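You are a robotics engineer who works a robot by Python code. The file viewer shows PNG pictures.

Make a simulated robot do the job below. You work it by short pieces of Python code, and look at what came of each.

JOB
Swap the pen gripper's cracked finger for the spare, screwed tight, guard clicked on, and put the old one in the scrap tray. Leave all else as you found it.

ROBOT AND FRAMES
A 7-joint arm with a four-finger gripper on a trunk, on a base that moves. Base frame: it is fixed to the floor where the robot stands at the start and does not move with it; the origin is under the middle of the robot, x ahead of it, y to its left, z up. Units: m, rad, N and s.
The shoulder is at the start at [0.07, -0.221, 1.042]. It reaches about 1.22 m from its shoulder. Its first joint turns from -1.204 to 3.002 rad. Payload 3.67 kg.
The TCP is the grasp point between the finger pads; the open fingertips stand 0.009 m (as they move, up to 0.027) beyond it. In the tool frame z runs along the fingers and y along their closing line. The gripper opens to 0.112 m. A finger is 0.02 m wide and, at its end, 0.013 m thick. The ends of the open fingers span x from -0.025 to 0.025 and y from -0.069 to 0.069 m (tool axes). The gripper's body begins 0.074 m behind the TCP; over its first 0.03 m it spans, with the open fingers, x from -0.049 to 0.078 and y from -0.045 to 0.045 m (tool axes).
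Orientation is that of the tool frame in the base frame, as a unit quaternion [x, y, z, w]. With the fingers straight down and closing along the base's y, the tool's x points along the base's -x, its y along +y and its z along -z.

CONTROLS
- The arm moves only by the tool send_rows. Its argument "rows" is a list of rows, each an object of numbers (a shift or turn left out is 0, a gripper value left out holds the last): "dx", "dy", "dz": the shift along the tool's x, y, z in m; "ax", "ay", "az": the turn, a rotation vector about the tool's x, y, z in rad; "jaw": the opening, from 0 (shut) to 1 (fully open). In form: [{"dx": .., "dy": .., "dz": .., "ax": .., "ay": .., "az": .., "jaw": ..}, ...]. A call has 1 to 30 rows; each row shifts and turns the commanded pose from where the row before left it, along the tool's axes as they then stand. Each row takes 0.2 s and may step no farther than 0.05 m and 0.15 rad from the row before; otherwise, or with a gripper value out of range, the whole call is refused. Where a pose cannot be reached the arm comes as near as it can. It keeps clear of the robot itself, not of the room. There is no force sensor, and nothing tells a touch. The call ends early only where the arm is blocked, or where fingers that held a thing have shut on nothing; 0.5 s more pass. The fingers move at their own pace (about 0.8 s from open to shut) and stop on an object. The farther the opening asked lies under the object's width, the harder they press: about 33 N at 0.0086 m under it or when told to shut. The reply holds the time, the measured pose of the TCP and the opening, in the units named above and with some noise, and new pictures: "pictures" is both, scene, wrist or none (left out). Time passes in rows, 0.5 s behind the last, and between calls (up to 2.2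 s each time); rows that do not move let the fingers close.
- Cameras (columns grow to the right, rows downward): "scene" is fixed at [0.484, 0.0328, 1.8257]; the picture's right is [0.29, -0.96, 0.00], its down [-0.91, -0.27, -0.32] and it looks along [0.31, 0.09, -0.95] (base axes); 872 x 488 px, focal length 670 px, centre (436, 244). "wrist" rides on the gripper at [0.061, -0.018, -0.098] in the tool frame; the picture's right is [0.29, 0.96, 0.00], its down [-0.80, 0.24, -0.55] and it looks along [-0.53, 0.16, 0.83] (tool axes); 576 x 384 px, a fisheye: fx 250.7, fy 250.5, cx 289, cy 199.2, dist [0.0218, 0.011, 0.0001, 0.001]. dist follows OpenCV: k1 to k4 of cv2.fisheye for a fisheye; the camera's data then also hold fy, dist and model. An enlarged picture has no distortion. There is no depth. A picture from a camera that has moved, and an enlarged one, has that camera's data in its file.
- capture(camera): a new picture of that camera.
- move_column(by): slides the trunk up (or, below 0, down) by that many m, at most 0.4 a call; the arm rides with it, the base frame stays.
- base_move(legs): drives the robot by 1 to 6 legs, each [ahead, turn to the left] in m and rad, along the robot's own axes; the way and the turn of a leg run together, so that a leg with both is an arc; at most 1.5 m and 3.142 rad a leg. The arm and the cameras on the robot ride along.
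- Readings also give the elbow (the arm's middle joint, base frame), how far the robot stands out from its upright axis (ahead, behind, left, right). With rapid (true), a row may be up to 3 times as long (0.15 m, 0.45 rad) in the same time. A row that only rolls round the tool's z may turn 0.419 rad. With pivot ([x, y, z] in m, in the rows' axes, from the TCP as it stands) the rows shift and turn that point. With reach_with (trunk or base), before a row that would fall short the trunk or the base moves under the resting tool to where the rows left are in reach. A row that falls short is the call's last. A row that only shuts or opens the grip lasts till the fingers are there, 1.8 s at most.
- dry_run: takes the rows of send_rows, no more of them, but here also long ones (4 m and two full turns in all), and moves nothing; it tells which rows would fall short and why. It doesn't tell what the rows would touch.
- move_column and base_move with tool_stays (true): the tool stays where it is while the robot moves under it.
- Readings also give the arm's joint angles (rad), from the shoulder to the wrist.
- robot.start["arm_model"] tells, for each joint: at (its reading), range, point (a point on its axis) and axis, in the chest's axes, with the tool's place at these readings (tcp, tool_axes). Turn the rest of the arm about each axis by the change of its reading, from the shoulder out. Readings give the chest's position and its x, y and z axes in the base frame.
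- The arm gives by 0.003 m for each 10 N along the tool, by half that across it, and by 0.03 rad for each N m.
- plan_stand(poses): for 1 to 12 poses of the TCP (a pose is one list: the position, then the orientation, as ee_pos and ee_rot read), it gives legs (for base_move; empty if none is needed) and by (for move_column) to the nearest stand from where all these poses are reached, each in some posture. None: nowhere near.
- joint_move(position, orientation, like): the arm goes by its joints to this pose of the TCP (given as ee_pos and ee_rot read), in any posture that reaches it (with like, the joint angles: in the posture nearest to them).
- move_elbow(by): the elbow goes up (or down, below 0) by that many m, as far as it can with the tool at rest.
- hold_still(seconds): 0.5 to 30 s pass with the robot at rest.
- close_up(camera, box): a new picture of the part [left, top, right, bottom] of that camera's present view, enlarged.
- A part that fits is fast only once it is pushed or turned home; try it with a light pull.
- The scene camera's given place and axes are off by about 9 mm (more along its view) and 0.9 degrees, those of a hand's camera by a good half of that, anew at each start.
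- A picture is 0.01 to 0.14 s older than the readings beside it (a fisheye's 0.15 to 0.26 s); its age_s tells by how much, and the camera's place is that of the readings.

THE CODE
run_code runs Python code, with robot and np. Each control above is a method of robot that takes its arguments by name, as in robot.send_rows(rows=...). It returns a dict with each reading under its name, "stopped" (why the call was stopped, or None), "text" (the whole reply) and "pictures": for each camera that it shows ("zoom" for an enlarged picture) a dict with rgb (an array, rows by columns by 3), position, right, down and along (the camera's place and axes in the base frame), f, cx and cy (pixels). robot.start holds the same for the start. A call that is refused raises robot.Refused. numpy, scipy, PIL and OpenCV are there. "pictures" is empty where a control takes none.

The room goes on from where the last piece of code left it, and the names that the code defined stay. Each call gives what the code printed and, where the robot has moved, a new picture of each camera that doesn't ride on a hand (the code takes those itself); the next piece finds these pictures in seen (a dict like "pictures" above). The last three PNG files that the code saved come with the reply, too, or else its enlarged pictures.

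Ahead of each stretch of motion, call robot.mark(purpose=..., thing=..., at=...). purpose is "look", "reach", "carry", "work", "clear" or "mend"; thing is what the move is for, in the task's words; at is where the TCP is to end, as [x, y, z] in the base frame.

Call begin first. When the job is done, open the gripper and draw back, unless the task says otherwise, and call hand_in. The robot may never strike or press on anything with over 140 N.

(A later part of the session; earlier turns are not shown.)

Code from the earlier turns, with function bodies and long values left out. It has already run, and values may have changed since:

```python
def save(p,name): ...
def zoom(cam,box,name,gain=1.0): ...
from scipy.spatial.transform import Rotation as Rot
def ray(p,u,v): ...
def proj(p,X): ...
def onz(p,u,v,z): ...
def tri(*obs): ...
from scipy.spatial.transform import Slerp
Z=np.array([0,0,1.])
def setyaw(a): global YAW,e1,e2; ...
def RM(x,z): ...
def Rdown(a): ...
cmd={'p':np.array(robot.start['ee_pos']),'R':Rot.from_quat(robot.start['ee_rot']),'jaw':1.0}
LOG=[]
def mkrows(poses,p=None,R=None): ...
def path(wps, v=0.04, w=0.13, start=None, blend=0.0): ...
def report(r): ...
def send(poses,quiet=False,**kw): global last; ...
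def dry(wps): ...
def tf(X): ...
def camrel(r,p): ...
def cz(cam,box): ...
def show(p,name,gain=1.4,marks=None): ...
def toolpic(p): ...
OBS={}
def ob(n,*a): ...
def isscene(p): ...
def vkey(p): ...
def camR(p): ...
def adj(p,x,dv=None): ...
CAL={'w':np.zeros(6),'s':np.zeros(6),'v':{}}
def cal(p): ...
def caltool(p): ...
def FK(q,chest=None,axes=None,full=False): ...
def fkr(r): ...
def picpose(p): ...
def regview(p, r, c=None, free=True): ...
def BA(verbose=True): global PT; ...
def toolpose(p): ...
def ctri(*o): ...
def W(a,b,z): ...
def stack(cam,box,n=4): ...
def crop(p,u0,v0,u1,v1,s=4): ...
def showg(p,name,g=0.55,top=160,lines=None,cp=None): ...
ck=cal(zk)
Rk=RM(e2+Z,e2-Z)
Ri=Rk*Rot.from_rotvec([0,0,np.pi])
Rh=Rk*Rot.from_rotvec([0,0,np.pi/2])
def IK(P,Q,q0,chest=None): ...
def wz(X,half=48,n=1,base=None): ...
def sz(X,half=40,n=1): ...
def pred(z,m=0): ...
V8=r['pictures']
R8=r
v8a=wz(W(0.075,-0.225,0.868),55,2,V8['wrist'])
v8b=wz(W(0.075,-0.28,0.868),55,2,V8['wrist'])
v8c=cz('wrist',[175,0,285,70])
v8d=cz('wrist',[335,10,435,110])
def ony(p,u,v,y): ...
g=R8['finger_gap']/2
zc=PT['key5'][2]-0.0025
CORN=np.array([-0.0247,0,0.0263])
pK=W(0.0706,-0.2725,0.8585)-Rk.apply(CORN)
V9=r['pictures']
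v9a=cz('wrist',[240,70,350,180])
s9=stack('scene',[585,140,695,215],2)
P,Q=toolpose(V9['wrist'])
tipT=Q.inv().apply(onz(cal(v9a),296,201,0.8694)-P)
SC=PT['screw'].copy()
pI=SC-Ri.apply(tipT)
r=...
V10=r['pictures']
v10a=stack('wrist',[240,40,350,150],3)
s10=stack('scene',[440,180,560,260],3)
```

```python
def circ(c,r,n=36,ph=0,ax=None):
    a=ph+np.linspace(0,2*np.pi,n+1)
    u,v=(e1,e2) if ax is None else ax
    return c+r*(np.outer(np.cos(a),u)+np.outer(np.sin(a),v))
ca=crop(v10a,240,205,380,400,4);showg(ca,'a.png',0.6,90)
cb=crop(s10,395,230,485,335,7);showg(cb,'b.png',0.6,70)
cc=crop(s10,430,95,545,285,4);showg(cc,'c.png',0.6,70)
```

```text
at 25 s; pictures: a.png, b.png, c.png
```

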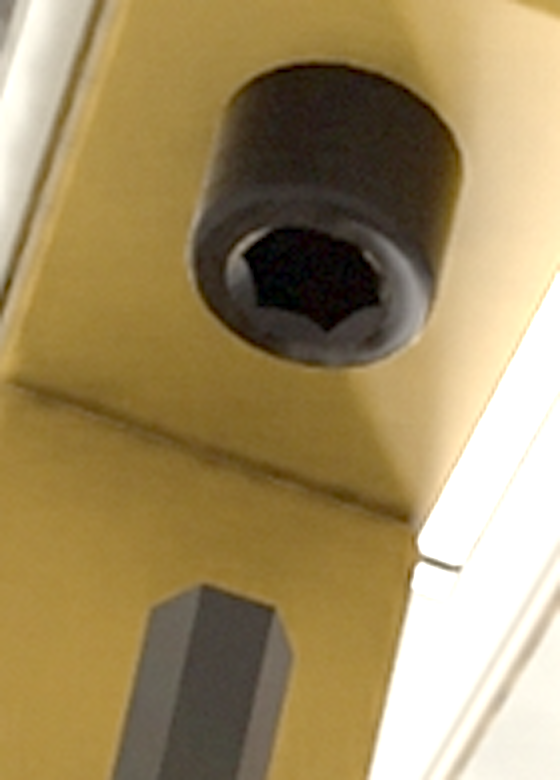

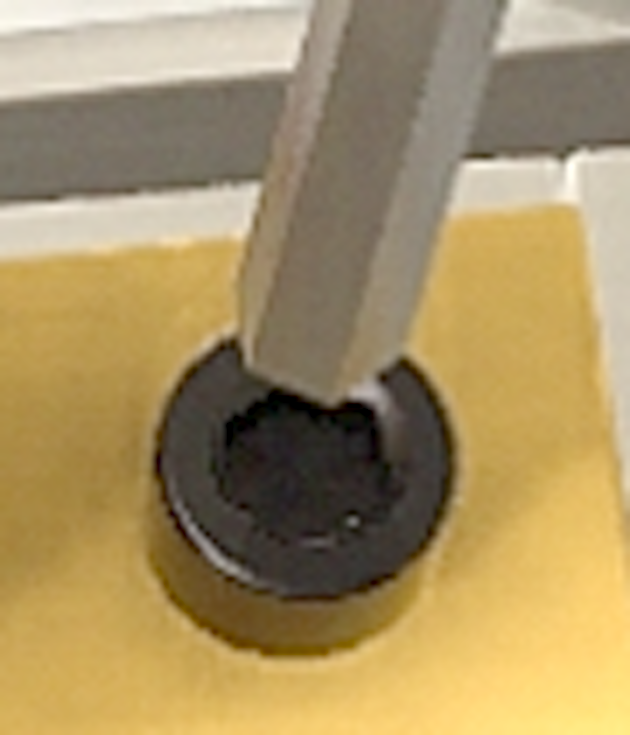

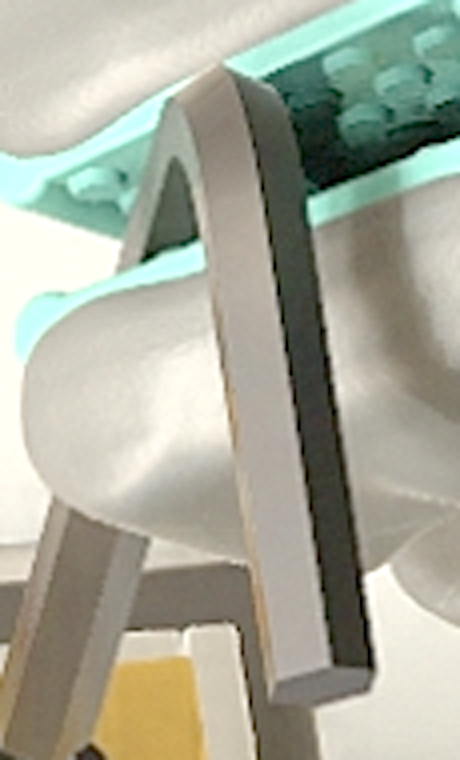

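```python
ob('screw',(ca,313,281));OBS['screw'][-1]=(v10a,240+313.5/4-.5,205+281.5/4-.5)
ob('ftF',(v10a,408,217));ob('ftB',(v10a,278,170));ob('postF',(v10a,343,335));ob('pkF',(v10a,445,181));ob('pkB',(v10a,270,116))
def pin(p,u,v,X):
    # shift this view's camera so that the known point X falls on pixel (u,v)
    o,d=ray(cal(p),u,v);e=(X-o)-d*((X-o)@d);CAL['v'][vkey(p)]=CAL['v'].get(vkey(p),np.zeros(6))+np.r_[e,0,0,0];print('pin mm',(e*1e3).round(2))
print(ctri((ca,313,281),(cb,307,461))[0]-SC, onz(cal(cb),307,461,SC[2])-SC)
pin(ca,313,281,onz(cal(cb),307,461,SC[2]))
S=ctri((ca,313,281),(cb,307,461))[0]
K,e=ctri((ca,222,632),(cb,326,314));print('tip-screw',(tf(K)-tf(S))*1e3,e)
for uv in [(150,610),(204,582),(276,607),(294,654)]:
    d=tf(onz(cal(ca),*uv,K[2]))-tf(K);print('key corner',np.degrees(np.arctan2(d[1],d[0])).round(1),np.linalg.norm(d)*1e3)
for uv in [(238,254),(255,306),(328,330),(384,303)]:
    d=tf(onz(cal(ca),*uv,S[2]-0.0002))-tf(S);print('socket corner',np.degrees(np.arctan2(d[1],d[0])).round(1),np.linalg.norm(d)*1e3)
print('short end',(tf(onz(cal(cc),324,686,K[2]+0.091))-tf(K))*1e3)
P,Q=toolpose(v10a);print(Q.inv().apply(K-P));pred(v10a)
```

```text
[ 0.0002 -0.0002 -0.0016] [-0.0001  0.      0.    ]
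pin mm [-0.3   1.02  1.3 ]
tip-screw [-0.0485  1.0831 14.8377] [0.0004 0.0004]
key corner 6.3 3.2150250780241323
key corner -53.6 2.882201513772484
key corner -117.5 2.5125115501083
key corner 175.6 2.5489761081839264
socket corner 3.2 3.055728894555123
socket corner 57.4 3.1532194210417175
socket corner 116.7 2.9335019922160526
socket corner 177.2 2.9143882737382443
short end [-32.8203   0.0055  91.    ]
[ 0.0319 -0.      0.068 ]
{'gFL': [283.0, 569.0], 'gBL': [132.0, 525.0], 'gFR': [472.0, 266.0], 'gBR': [210.0, 175.0], 'gFLb': [308.0, 461.0], 'boltL': [276.0, 246.0], 'tabF': [310.0, 272.0], 'tabB': [231.0, 246.0], 'wFL': [291.0, 496.0], 'wBL': [182.0, 463.0], 'wFR': [349.0, 393.0], 'screw': [318.0, 274.0], 'ftF': [409.0, 214.0], 'ftB': [280.0, 170.0], 'postF': [347.0, 332.0], 'pkF': [447.0, 180.0], 'pkB': [269.0, 117.0]}
at 25 s; pictures: none, as the robot has not moved
```

```python
r=send(path([(cmd['p']-0.0009*e2-0.012*Z,None,None)],v=0.006),pictures='wrist')
regview(r['pictures']['wrist'],r,cmd)
def look2(n=2):
    global wv,sv,ca,cb
    wv=stack('wrist',[250,55,346,151],n);sv=stack('scene',[440,180,560,260],n)
    ca=crop(wv,200,180,360,370,4);showg(ca,'a.png',0.6,90)
    cb=crop(sv,395,230,485,335,7);showg(cb,'b.png',0.6,70)
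look2()
```

```text
t 25.6 stop None pos [0.8331, 0.0063, 1.0222] dp mm [1.1 0.3 0.4] da mrad [ 3.1 -3.2 -0.5] gap 0.0065 q [1.85, 0.515, 1.377, 1.309, 2.564, 1.318, 1.848]
at 26 s; pictures: scene, a.png, b.png
```

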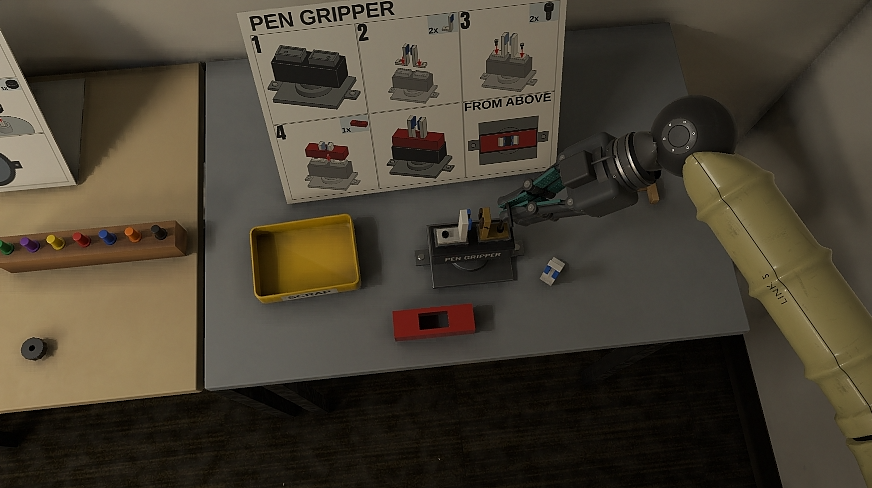

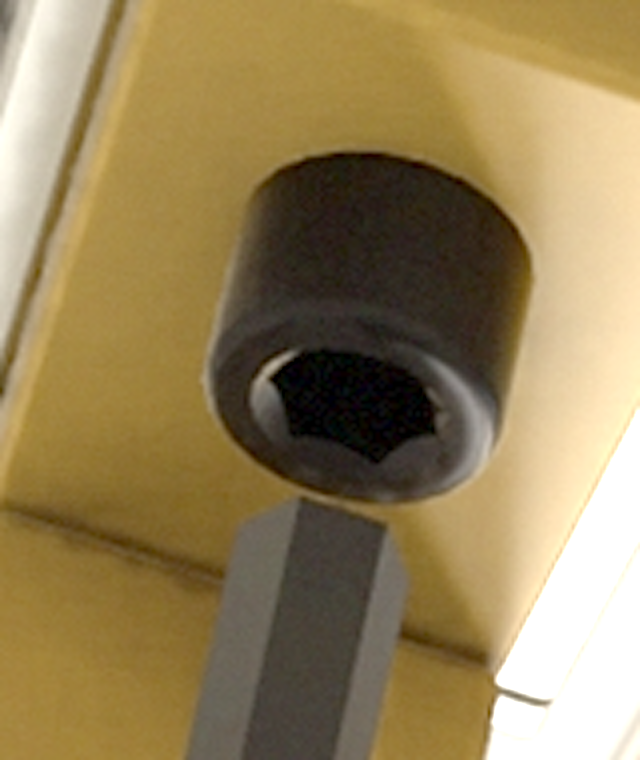

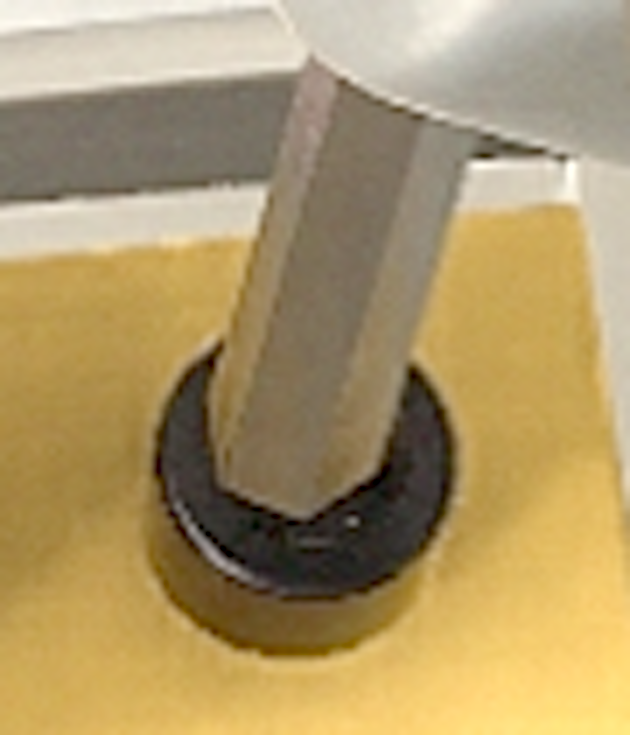

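```python
pin(ca,357,407,onz(cal(cb),307,461,SC[2]))
S=ctri((ca,357,407),(cb,307,461))[0]
K,e=ctri((ca,324.5,550),(cb,295,437));print('tip-screw',(tf(K)-tf(S))*1e3,e)
```

```text
pin mm [-1.44  1.32  2.59]
tip-screw [-0.414   1.0195  4.4314] [0.0003 0.0003]
at 26 s; pictures: none, as the robot has not moved
```

```python
r=robot.hold_still(seconds=0.6);last=r;report(r);look2()
```

```text
t 26.2 stop None pos [0.8329, 0.0063, 1.0226] dp mm [0.9 0.3 0.8] da mrad [-1.5 -3.3  1.4] gap 0.0065 q [1.85, 0.515, 1.377, 1.309, 2.564, 1.318, 1.848]
at 26 s; pictures: scene, a.png, b.png
```

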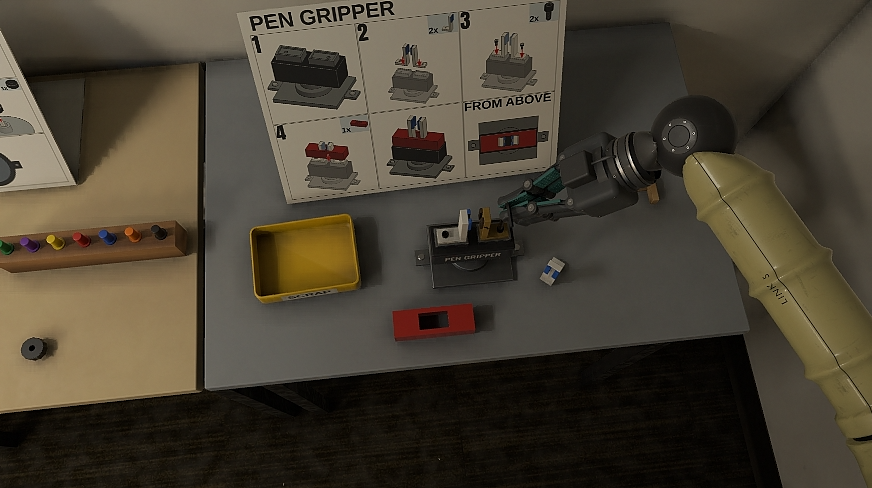

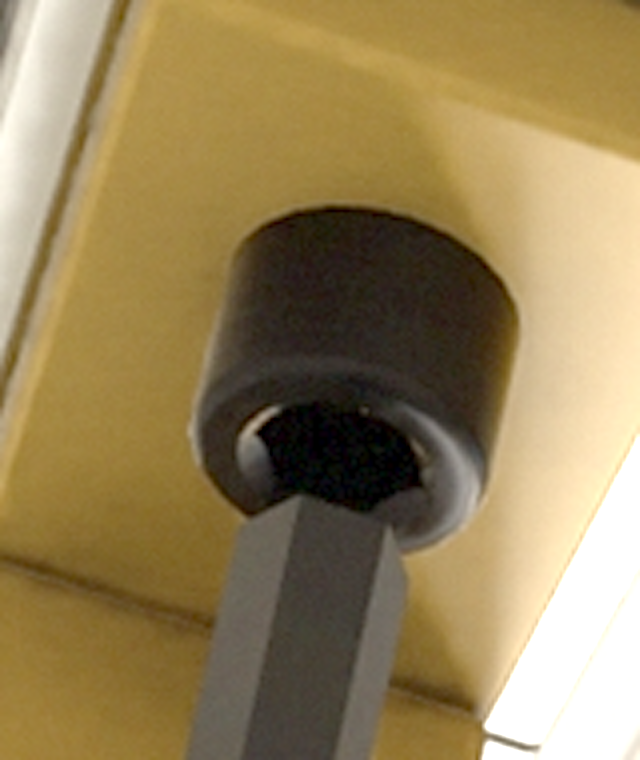

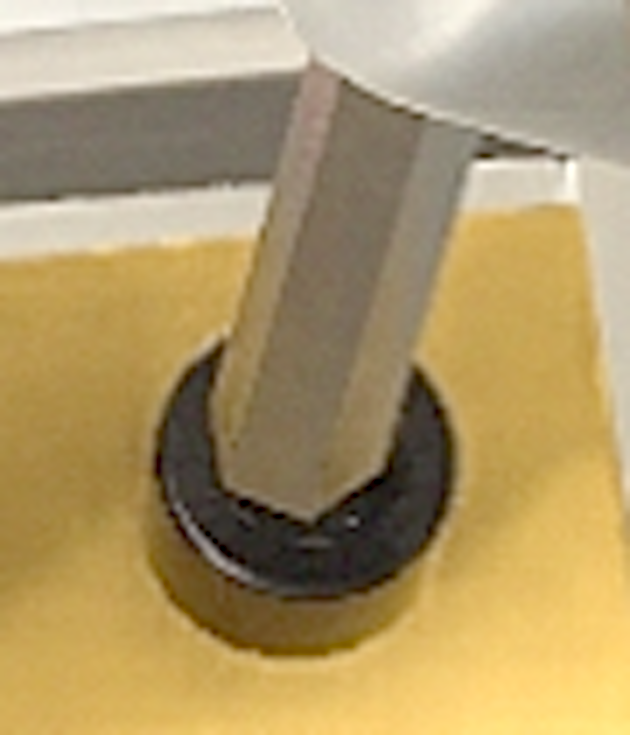

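```python
regview(wv,r,cmd)
pin(ca,344,461,onz(cal(cb),307,461,SC[2]))
S=ctri((ca,344,461),(cb,307,461))[0]
K,e=ctri((ca,324.5,550),(cb,301,439));d=tf(K)-tf(S);print('tip-screw',d*1e3,e)
dw=tf(onz(cal(ca),324.5,550,K[2]))-tf(S);print(dw*1e3)
def settle(L,n=2): return L+[[L[-1][0],L[-1][1],None]]*n
c1=-0.5*(d[0]+dw[0])*e1-d[1]*e2
pMouth=cmd['p']+c1-d[2]*Z
robot.mark(purpose='work',thing='hex key into the screw',at=(pMouth-0.0045*Z).tolist())
r=send(settle(path([(pMouth+0.001*Z,None,None),(pMouth-0.0045*Z,None,None)],v=0.002)))
look2()
```

```text
pin mm [-0.83  0.49  1.18]
tip-screw [-0.1711  0.5475  2.8771] [0.0001 0.0001]
[-0.0942  0.6101  2.8771]
t 27.5 stop None pos [0.8332, 0.0053, 1.0166] dp mm [ 0.8 -0.3  2.1] da mrad [ 1.6 -5.4  0.1] gap 0.0065 q [1.843, 0.518, 1.375, 1.312, 2.562, 1.311, 1.843]
at 28 s; pictures: scene, a.png, b.png
```

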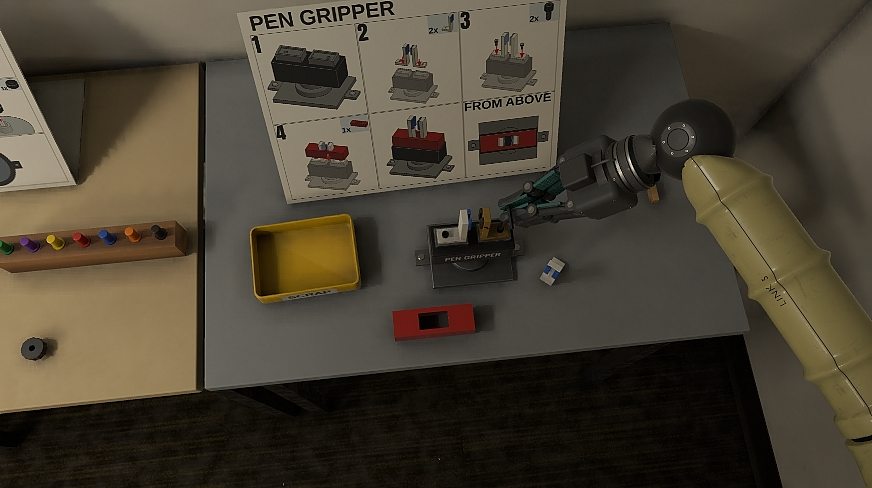

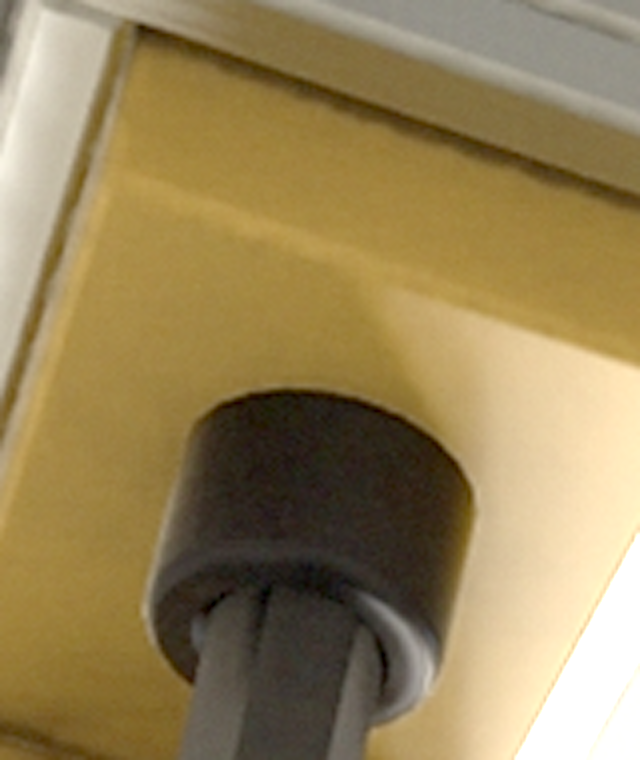

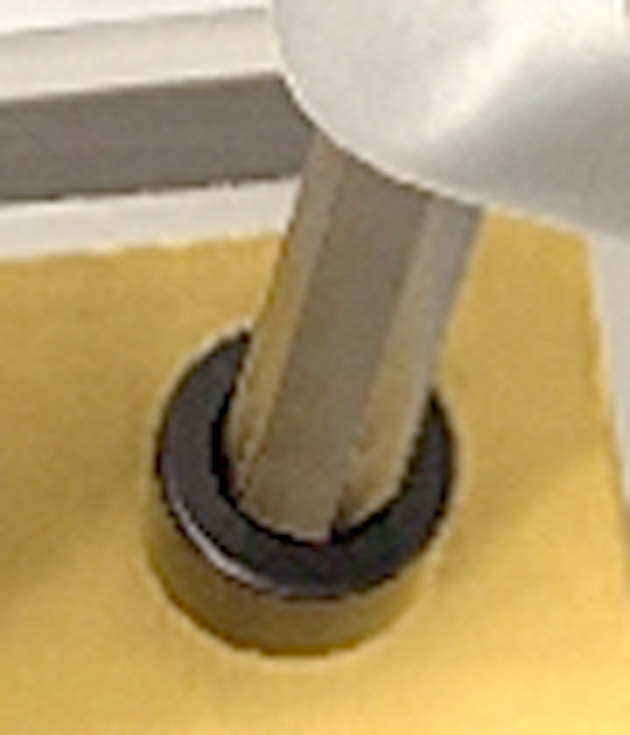

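```python
pIn=cmd['p'].copy();RIn=last
robot.mark(purpose='reach',thing='hex key, upright grip for turning',at=(SC+0.095*Z).tolist())
r=send(settle([[pIn+0.001*Z,Ri,0.135]],3),pictures='wrist')
look2()
s11=stack('scene',[440,180,560,260],2);showg(s11,'c.png',0.6,160)
```

```text
t 28.7 stop None pos [0.8328, 0.0056, 1.0149] dp mm [ 0.4  0.  -0.6] da mrad [ 3.1 -3.2 -0.5] gap 0.015 q [1.843, 0.518, 1.375, 1.314, 2.562, 1.309, 1.841]
at 29 s; pictures: scene, a.png, b.png, c.png
```

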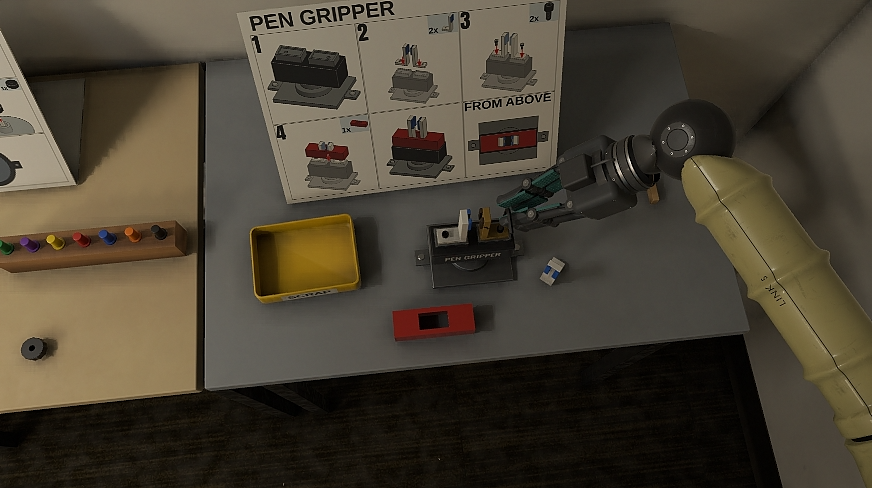

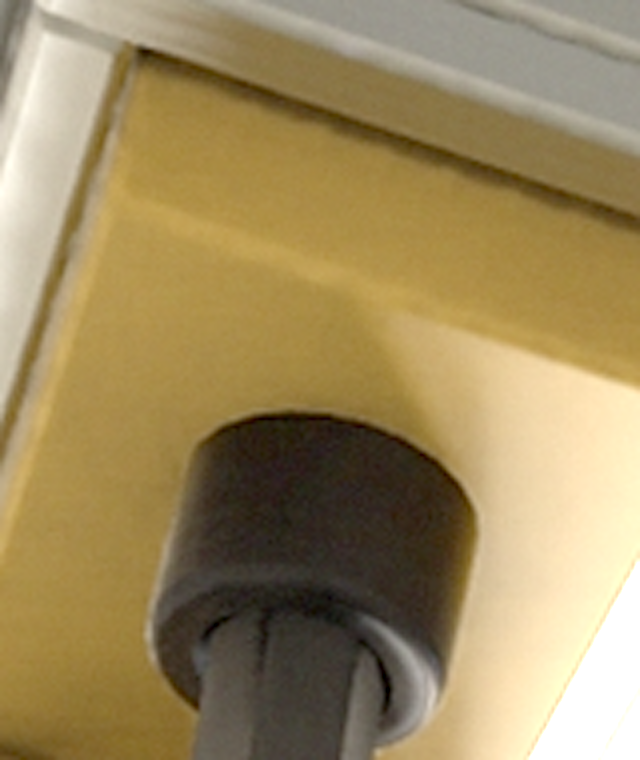

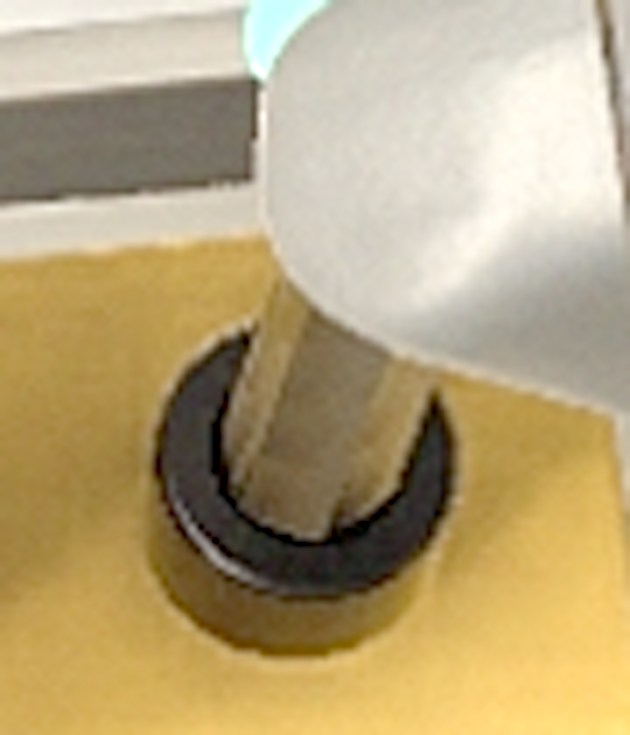

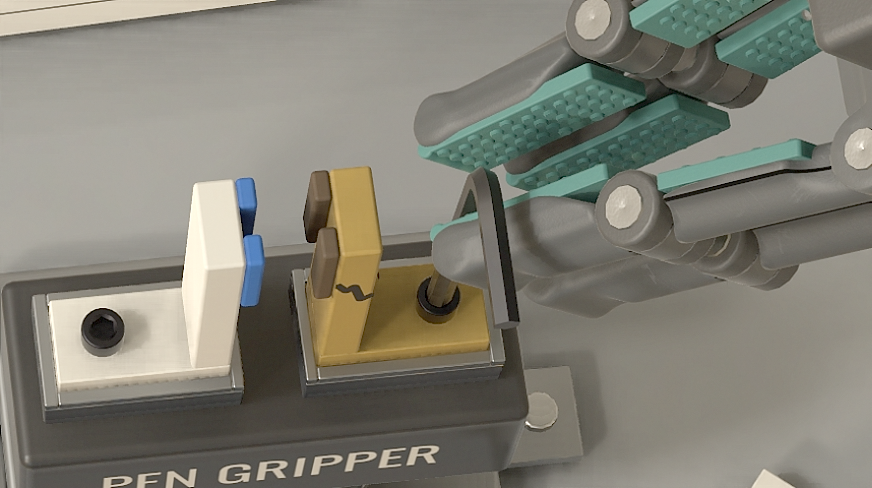

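```python
r=send(settle([[cmd['p'],Ri,0.225]],3),pictures='wrist')
wv=stack('wrist',[235,70,365,260],2);showg(wv,'a.png',0.55,160)
s12=stack('scene',[440,180,560,260],2);showg(s12,'c.png',0.6,160)
```

```text
t 29.9 stop None pos [0.8324, 0.0059, 1.016] dp mm [0.  0.3 0.5] da mrad [ 3.1 -3.2 -0.5] gap 0.0249 q [1.843, 0.52, 1.375, 1.314, 2.562, 1.309, 1.843]
at 30 s; pictures: scene, a.png, c.png
```

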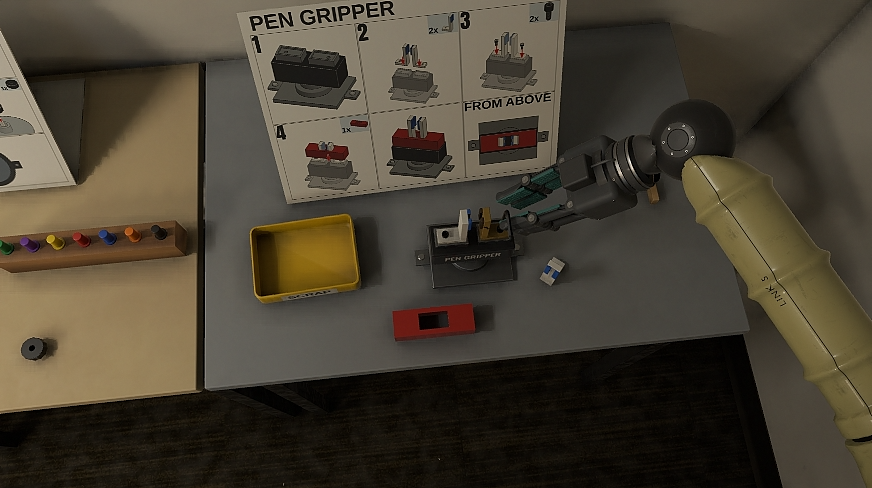

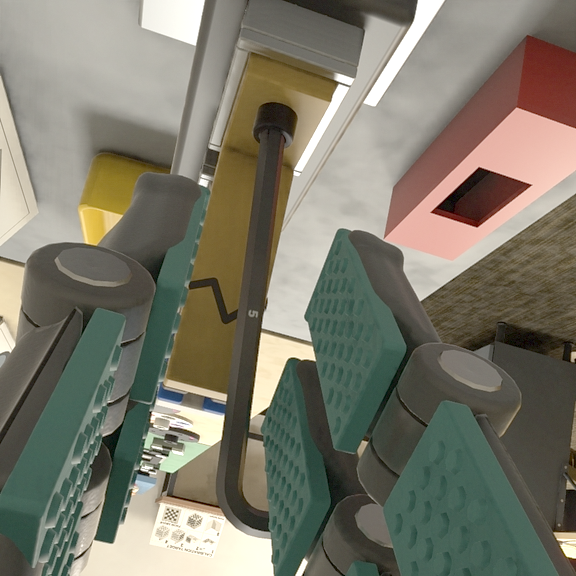

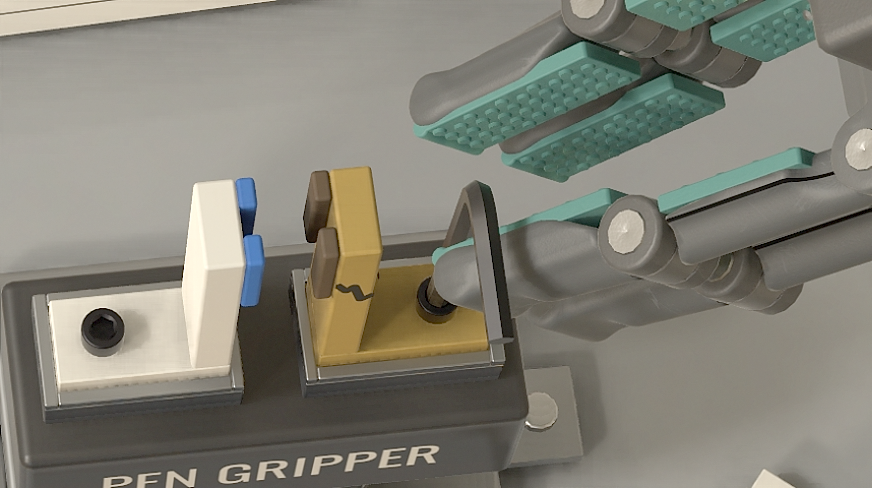

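```python
def onplane(p,u,v,X,n):
    o,d=ray(p,u,v);return o+d*((X-o)@n)/(d@n)
regview(wv,r,cmd);P,Q=toolpose(wv)
for uv in [(271,140),(250,313),(236,460)]:
    X=onplane(cal(wv),*uv,SC,e2);print((tf(X)-tf(SC))*1e3,Q.inv().apply(X-P)*1e3)
print((tf(onz(cal(s12),503,338,SC[2]+0.0845))-tf(SC))*1e3,(tf(onz(cal(s12),482,215,SC[2]+0.0865))-tf(SC))*1e3)
Rv=RM(e1,-Z)
pV=np.r_[SC[:2],SC[2]-0.0033+0.091+0.011]
print(pV)
r=dry([(cmd['p']-0.03*e2+0.03*Z,Ri),(pV+0.035*Z,Rv),(pV,Rv),(pV,Rv*Rot.from_rotvec([0,0,-1.8])),(pV,Rv*Rot.from_rotvec([0,0,-3.6]))])
print(IK(pV,Rv,last['joint angles']))
```

```text
[ 0.7221  0.     -0.8443] [28.363  -0.8111 66.1613]
[-3.4111  0.     41.6325] [-1.7265  3.1558 36.1571]
[-7.405  0.    74.183] [-24.7868   7.0223  13.1624]
[-40.3525   1.2212  84.5   ] [-14.4342   2.0528  86.5   ]
[0.8224 0.0305 1.0482]
every row is in reach
(array([2.0284, 0.3166, 1.309 , 1.3562, 2.017 , 1.5633, 0.5836]), np.float64(0.00041988478022226855))
at 30 s; pictures: scene
```

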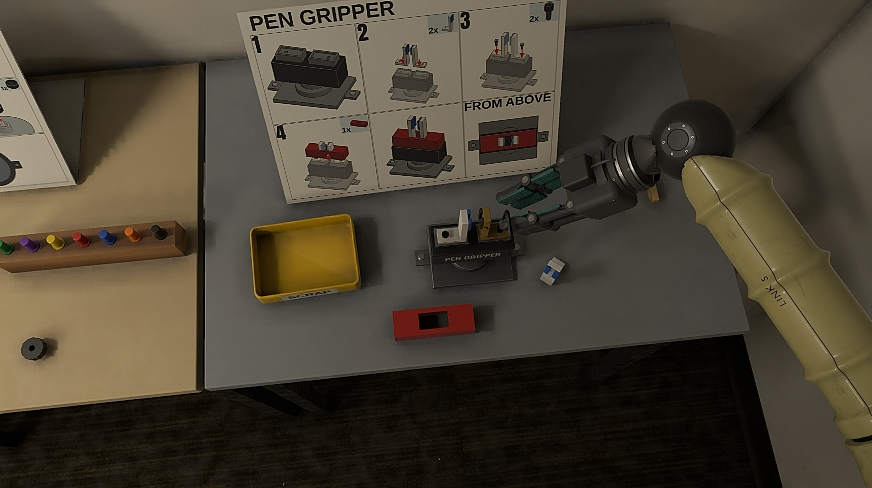

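```python
def handdist(P,Q,gap,pts):
    X=Q.inv().apply(np.asarray(pts)-P);h=gap/2;best=9
    boxes=[([-.025,s*h,-.022],[.025,s*(h+.014),.027]) for s in(1,-1)]+[([-.026,s*h,-.074],[.026,s*(max(h,0.012)+.022),-.015]) for s in(1,-1)]+[([-.049,-.045,-.17],[.049,.045,-.074]),([.04,-.04,-.135],[.095,.01,-.085])]
    for a,b in boxes:
        lo,hi=np.minimum(a,b),np.maximum(a,b);d=np.linalg.norm(np.maximum(0,np.maximum(lo-X,X-hi)),axis=1).min();best=min(best,d)
    return best
def seg(a,b,n=20): return np.linspace(a,b,n)
def boxpts(a0,a1,b0,b1,z0,z1): return np.array([W(a,b,z) for a in np.linspace(a0,a1,5) for b in np.linspace(b0,b1,7) for z in np.linspace(z0,z1,14)])
POSTS=boxpts(-.01,.01,-.0195,.0195,0.94,1.008)
KX,KZ=0.012,0.0985
tipV=np.array([KX,0,KZ]);BOT=SC-0.0033*Z
lean=Rot.from_rotvec(-np.radians(4.7)*e2);print(lean.apply(Z)@e1)
Rl=lean*Rv;pL=BOT+0.0002*e1-Rl.apply(tipV)
top=BOT+lean.apply(0.091*Z);KEY=np.r_[seg(BOT,top,40),seg(top,top+lean.apply(-0.033*e1))]
Rm=Slerp([0,1],Rot.concatenate([Ri,Rl]))
pth=path([(cmd['p']-0.022*e2+0.008*Z,Ri,None,0.012),(W(-0.008,-0.082,1.068),Rm(0.5),None),(pL-Rl.apply([0,0,0.038]),Rl,None),(pL-Rl.apply([0,0,0.02]),Rl,None,0.012)],w=0.14)
print([round(handdist(p,Q,0.025,KEY)*1e3-2.9,1) for p,Q,_ in pth]);print([round(handdist(p,Q,0.025,POSTS)*1e3,1) for p,Q,_ in pth],handdist(pL,Rl,0.025,POSTS))
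if min(handdist(p,Q,0.025,KEY) for p,Q,_ in pth)>0.005:
    r=send(settle(pth),pictures='wrist');regview(r['pictures']['wrist'],r,cmd);save(r['pictures']['wrist'],'a.png')
    wv=stack('wrist',[225,105,355,235],2);showg(wv,'b.png',0.55,160)
    s13=stack('scene',[440,180,560,260],2);showg(s13,'c.png',0.6,160)
```

```text
-0.08193850863004092
[np.float64(4.2), np.float64(10.9), np.float64(13.6), np.float64(10.2), np.float64(6.8), np.float64(5.8), np.float64(7.9), np.float64(11.2), np.float64(14.8), np.float64(12.5), np.float64(11.1), np.float64(10.4), np.float64(10.6), np.float64(11.6), np.float64(14.6), np.float64(19.4), np.float64(12.8), np.float64(9.6)]
[np.float64(22.1), np.float64(33.7), np.float64(34.4), np.float64(35.6), np.float64(37.7), np.float64(40.7), np.float64(44.0), np.float64(47.6), np.float64(51.4), np.float64(49.0), np.float64(47.0), np.float64(45.5), np.float64(44.7), np.float64(44.9), np.float64(45.7), np.float64(47.1), np.float64(38.1), np.float64(29.1)] 0.009055166118894068
t 34.0 stop None pos [0.803, 0.023, 1.0635] dp mm [0.4 0.8 0.2] da mrad [-2.2 -0.   0.1] gap 0.0249 q [2.016, 0.386, 1.395, 1.468, 1.927, 1.548, 0.658]
at 34 s; pictures: scene, a.png, b.png, c.png
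```

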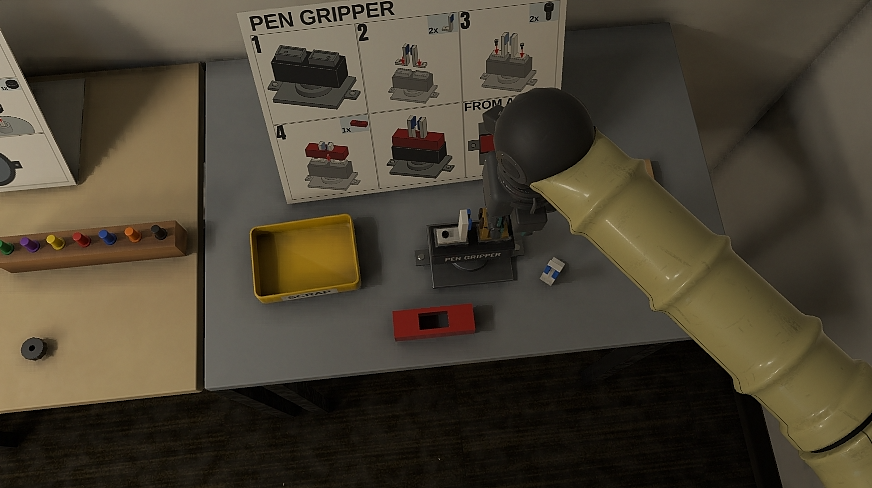

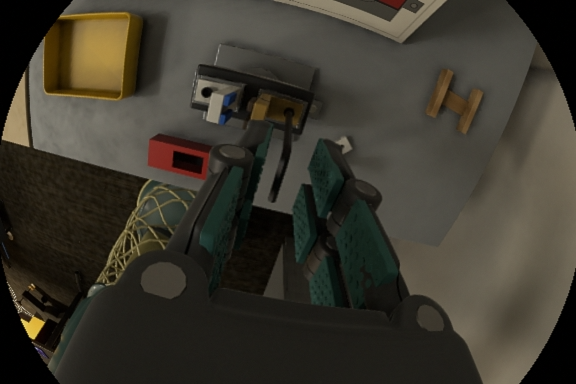

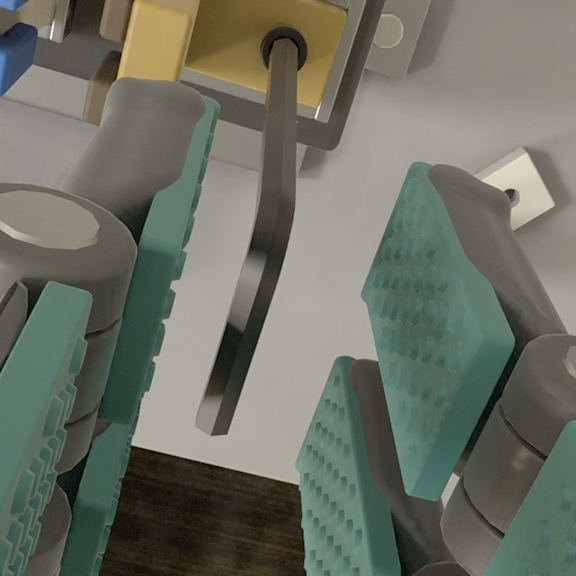

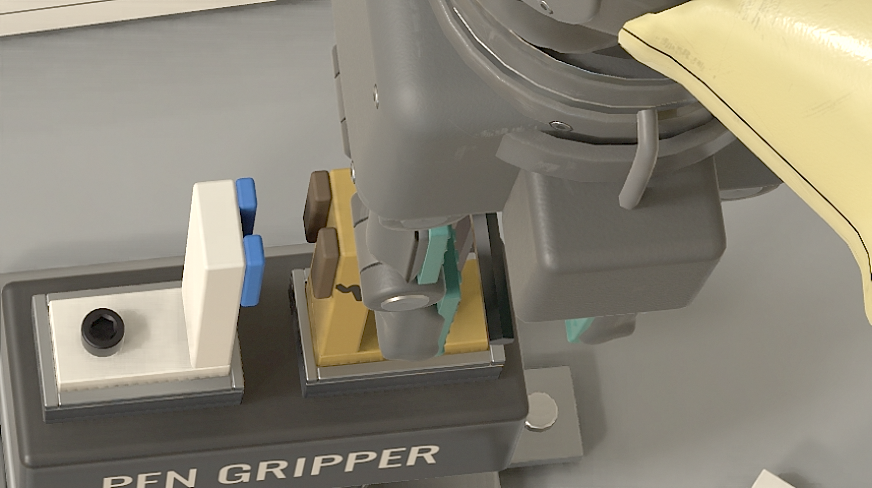

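```python
ct=caltool(wv)
print('screw',onz(ct,284,48,KZ+0.02-0.0033)*1e3,'short end',onz(ct,213,428,KZ+0.02-0.091)*1e3,'short mid',onz(ct,250,300,KZ+0.02-0.091)*1e3)
print(ctri((wv,213,428),(s13,503,338)))
P,Q=toolpose(wv);print(Q.inv().apply(ctri((wv,213,428),(s13,503,338))[0]-P)*1e3,Q.inv().apply(SC-P)*1e3)
for c,r_ in LOG[-8:]:
    P,Q=fkr(r_);print(((P-c['p'])*1e3).round(1),((Q*c['R'].inv()).as_rotvec()*1e3).round(1))
```

```text
screw [ 12.8864  -0.2229 115.2   ] short end [-22.6309  -0.955   27.5   ] short mid [-0.4034 -1.548  27.5   ]
(array([0.784 , 0.0161, 1.0359]), array([0., 0.]))
[-21.788   -1.1319  26.2218] [ 11.8812   0.2003 115.706 ]
[-2.   0.5 -0.4] [ 3.5 -3.6  1. ]
[-1.2 -0.2  0.3] [ 5.1 -1.5 -0.6]
[ 0.2  0.4 -0.6] [-0.3 -0.8 -0.3]
[ 0.4  1.  -0.4] [-0.3 -2.4  2.4]
[0.4 0.5 0.6] [ 1.8 -2.6  0.7]
[ 0.   1.3 -0.8] [ 3.  -4.4  2.7]
[ 0.5 -0.2 -0.6] [ 3.  -3.2 -0.6]
[-0.4 -0.4  1.9] [-0.2 -2.  -1. ]
at 34 s; pictures: none, as the robot has not moved
```

```python
robot.mark(purpose='reach',thing='hex key, upright grip for turning',at=pL.tolist())
pV=BOT-Rv.apply(tipV)
sl=Slerp([0,1],Rot.concatenate([Rl,Rv]))
r=send(settle(path([(pL,Rl,None)],v=0.01)+[[pL,Rl,0.0]]+[[BOT-sl(s).apply(tipV),sl(s),None] for s in (0.33,0.67,1.0)]),pictures='wrist')
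regview(r['pictures']['wrist'],r,cmd)
wv=stack('wrist',[225,105,355,235],1);showg(wv,'a.png',0.55,160)
def lookv(name='b.png'):
    global wk,ck
    wk=stack('wrist',[241,76,337,172],2);ck=crop(wk,190,190,390,390,3);showg(ck,name,0.55,90)
lookv()
s14=stack('scene',[440,180,560,260],2);showg(s14,'c.png',0.6,160)
```

```text
t 36.5 stop None pos [0.8111, 0.0255, 1.0452] dp mm [-0.2 -0.4  0.5] da mrad [-2.  -0.4 -4.1] gap 0.0053 q [1.99, 0.346, 1.377, 1.396, 1.963, 1.597, 0.625]
at 37 s; pictures: scene, a.png, b.png, c.png
```

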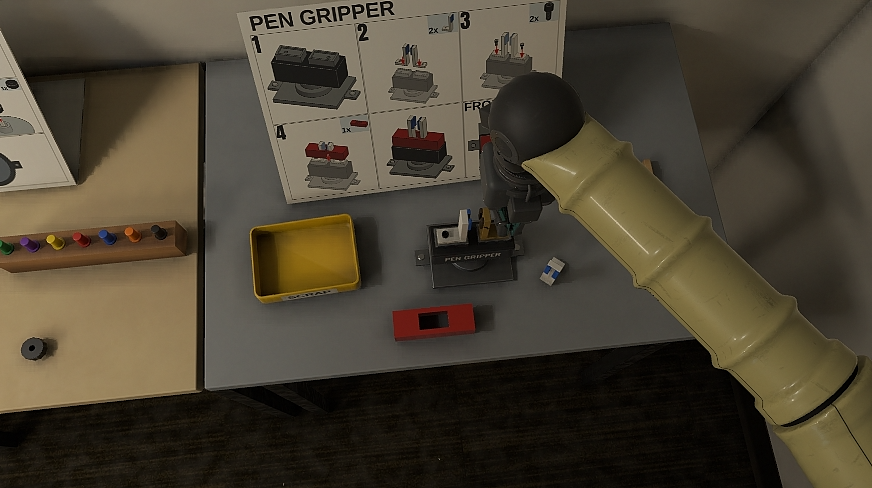

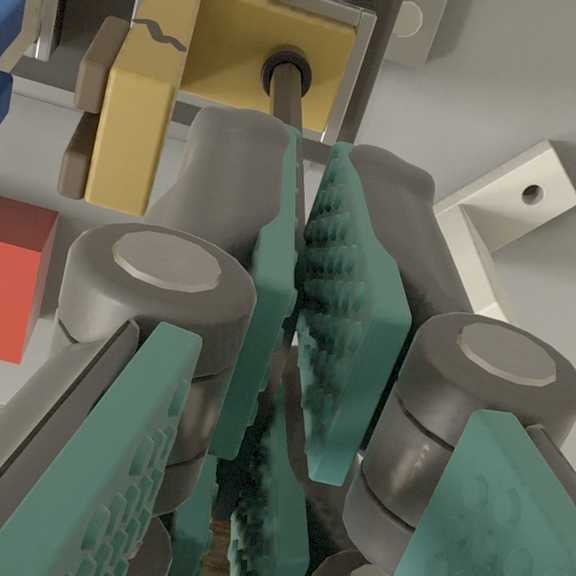

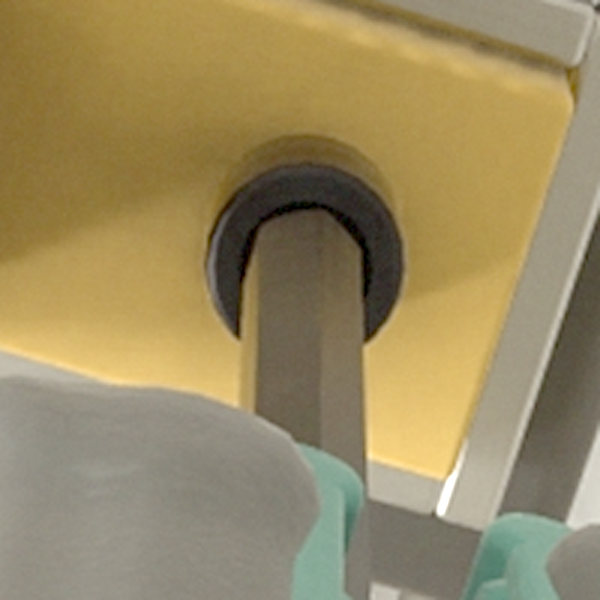

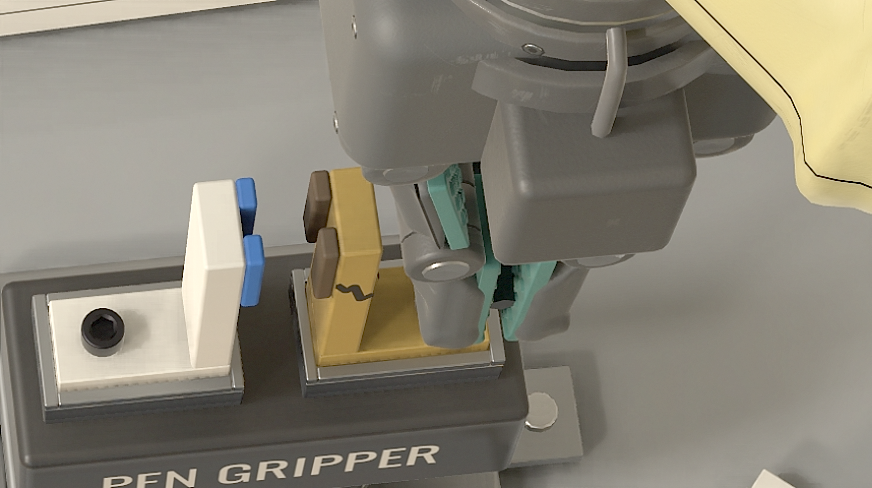

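```python
print('screw in tool',onz(caltool(ck),305,263,KZ-0.0033)*1e3)
def roll(steps,dz=0.0,quiet=False,piv=None,extra=0,**kw):
    # steps: list of az; dz: total rise of the tool (m, up)
    global last
    pv=np.array([KX,0,0]) if piv is None else np.array(piv,float);tot=np.sum(np.abs(steps))
    rows=[dict(az=float(a),**({'dz':float(-dz*abs(a)/tot)} if dz else {})) for a in steps]+[dict(dz=0.0)]*extra
    r=robot.send_rows(rows=rows,pivot=pv.tolist(),**kw);last=r
    c=cmd['p']+cmd['R'].apply(pv);cmd['R']=cmd['R']*Rot.from_rotvec([0,0,np.sum(steps)]);cmd['p']=c-cmd['R'].apply(pv)+cmd['R'].apply([0,0,-dz])
    LOG.append((dict(cmd),{k:v for k,v in r.items() if k!='pictures'}))
    if r['stopped']:print(r['text'])
    if not quiet or r['stopped']:report(r);print('   fk',dev(r))
    return r
def dev(r):
    P,Q=fkr(r);return ((P-cmd['p'])*1e3).round(1),((Q*cmd['R'].inv()).as_rotvec()*1e3).round(1)
robot.mark(purpose='work',thing="cracked finger's screw",at=pV.tolist())
r=roll([-0.04]*3,dz=-0.0007)
r=roll([-0.04]*3,pictures='wrist');lookv()
wv=stack('wrist',[225,105,355,235],1);showg(wv,'a.png',0.55,160)
```

```text
screw in tool [12.7488  0.0929 95.2   ]
t 37.4 stop None pos [0.813, 0.0254, 1.0443] dp mm [1.1 0.8 0.3] da mrad [ 0.   0.  -4.7] gap 0.0053 q [1.983, 0.349, 1.388, 1.396, 1.955, 1.604, 0.508]
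   fk (array([ 0.1, -1.1,  2.6]), array([ 0.2, -2. , -6.6]))
t 38.4 stop None pos [0.8139, 0.024, 1.0454] dp mm [1.2 0.6 1.4] da mrad [ 3.8  1.3 -3.8] gap 0.0053 q [1.974, 0.351, 1.4, 1.395, 1.948, 1.609, 0.384]
   fk (array([-0.1, -0.2,  1.8]), array([ 3.9, -0.6, -1.4]))
at 38 s; pictures: scene, b.png, a.png
```

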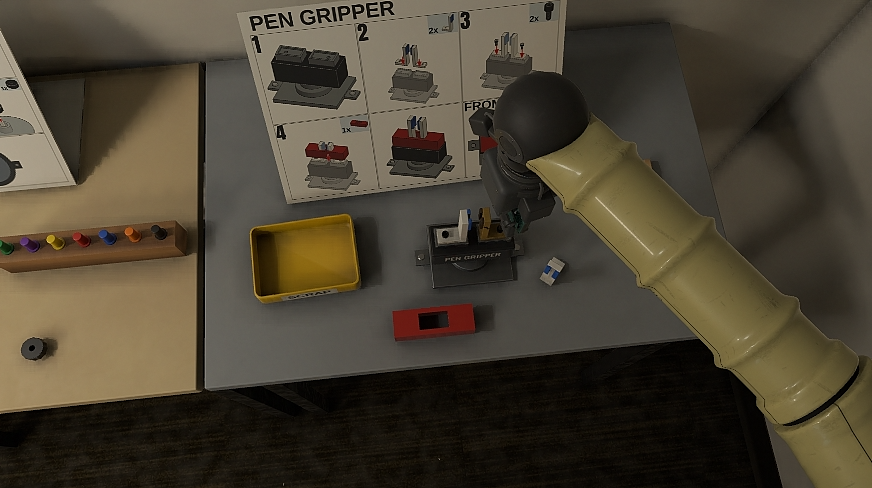

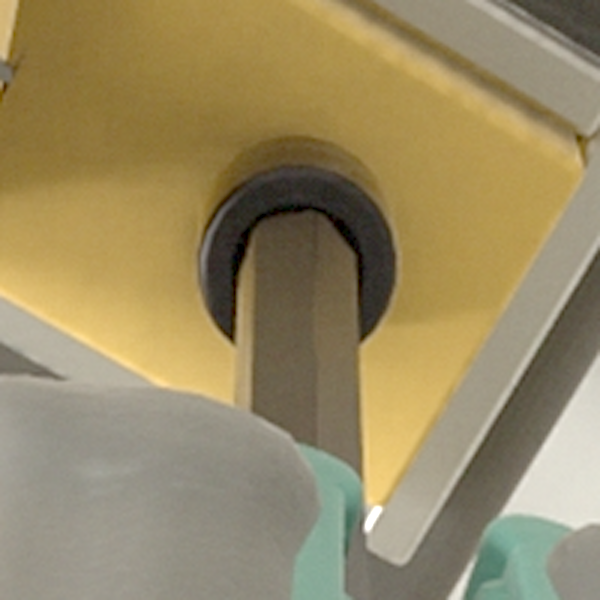

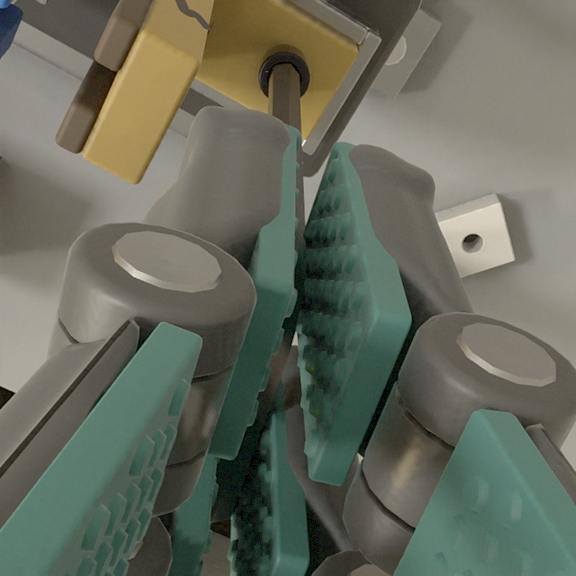

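```python
KX=0.0124
r=roll([-0.06]*4)
rest=-np.pi+0.48
r=roll([-0.12]+[(rest+0.24)/12]*12+[-0.12],dz=0.0005,extra=2,pictures='wrist');lookv()
regview(r['pictures']['wrist'],r,cmd)
wv=stack('wrist',[225,105,355,235],1);showg(wv,'a.png',0.55,160)
s14=stack('scene',[440,180,560,260],2);showg(s14,'c.png',0.6,160)
```

```text
t 39.5 stop None pos [0.8155, 0.0209, 1.0451] dp mm [ 0.7 -0.3  1.1] da mrad [-2.7  1.  -5.6] gap 0.0053 q [1.953, 0.353, 1.431, 1.388, 1.922, 1.637, 0.148]
   fk (array([-0.1, -0.5,  1.7]), array([-3.9,  1.1, -3.9]))
Traceback (most recent call last):
  File "code48", line 5, in <module>
    r=roll([-0.12]+[(rest+0.24)/12]*12+[-0.12],dz=0.0005,extra=2,pictures='wrist');lookv()
  File "code47", line 8, in roll
    r=robot.send_rows(rows=rows,pivot=pv.tolist(),**kw);last=r
Refused: row 2 steps farther than a row can; nothing moved
at 40 s; pictures: scene
```

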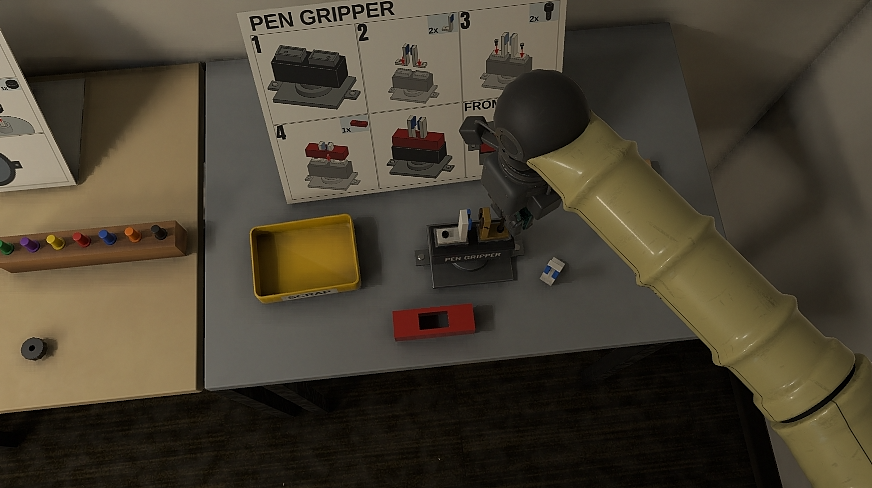

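```python
try:
    r=roll([-0.12]+[(rest+0.24)/12]*12+[-0.12],extra=2,pictures='wrist');FASTROLL=True
except robot.Refused as ex:
    print(ex);FASTROLL=False
    r=roll([rest/18]*18,dz=0.0005,extra=2,pictures='wrist')
lookv()
regview(r['pictures']['wrist'],r,cmd)
wv=stack('wrist',[225,105,355,235],1);showg(wv,'a.png',0.55,160)
s14=stack('scene',[440,180,560,260],2);showg(s14,'c.png',0.6,160)
print(r['text'])
```

```text
row 2 steps farther than a row can; nothing moved
t 43.6 stop None pos [0.8334, 0.0351, 1.0443] dp mm [-0.7 -0.5 -0.2] da mrad [0.  0.  0.2] gap 0.0053 q [1.829, 0.314, 1.616, 1.314, 1.78, 1.754, -2.515]
   fk (array([-1.3, -0.8,  1.7]), array([-1.2,  1.6,  1.5]))
time_s: 43.6
ee_pos: [0.8334, 0.0351, 1.0443]
ee_rot: [-0.197, 0.98, 0.0, 0.0]
finger_gap: 0.0053
joint angles: [1.829, 0.314, 1.616, 1.314, 1.78, 1.754, -2.515]
elbow: [0.5592, -0.3484, 1.1722]
joints allow a turn about the tool's z of: [5.934, -0.349]
trunk travel left (down, up): [-0.49, 0.35]
robot x, y, heading: [-0.0022, -0.0008, 0.002]
stands out: [0.893, 0.28, 0.3, 0.431]
chest position: [-0.0004, -0.0011, 1.043]
chest axes: [[1.0, -0.0001, -0.0002], [0.0001, 1.0, 0.0003], [0.0002, -0.0003, 1.0]]
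at 44 s; pictures: scene, b.png, a.png, c.png
```

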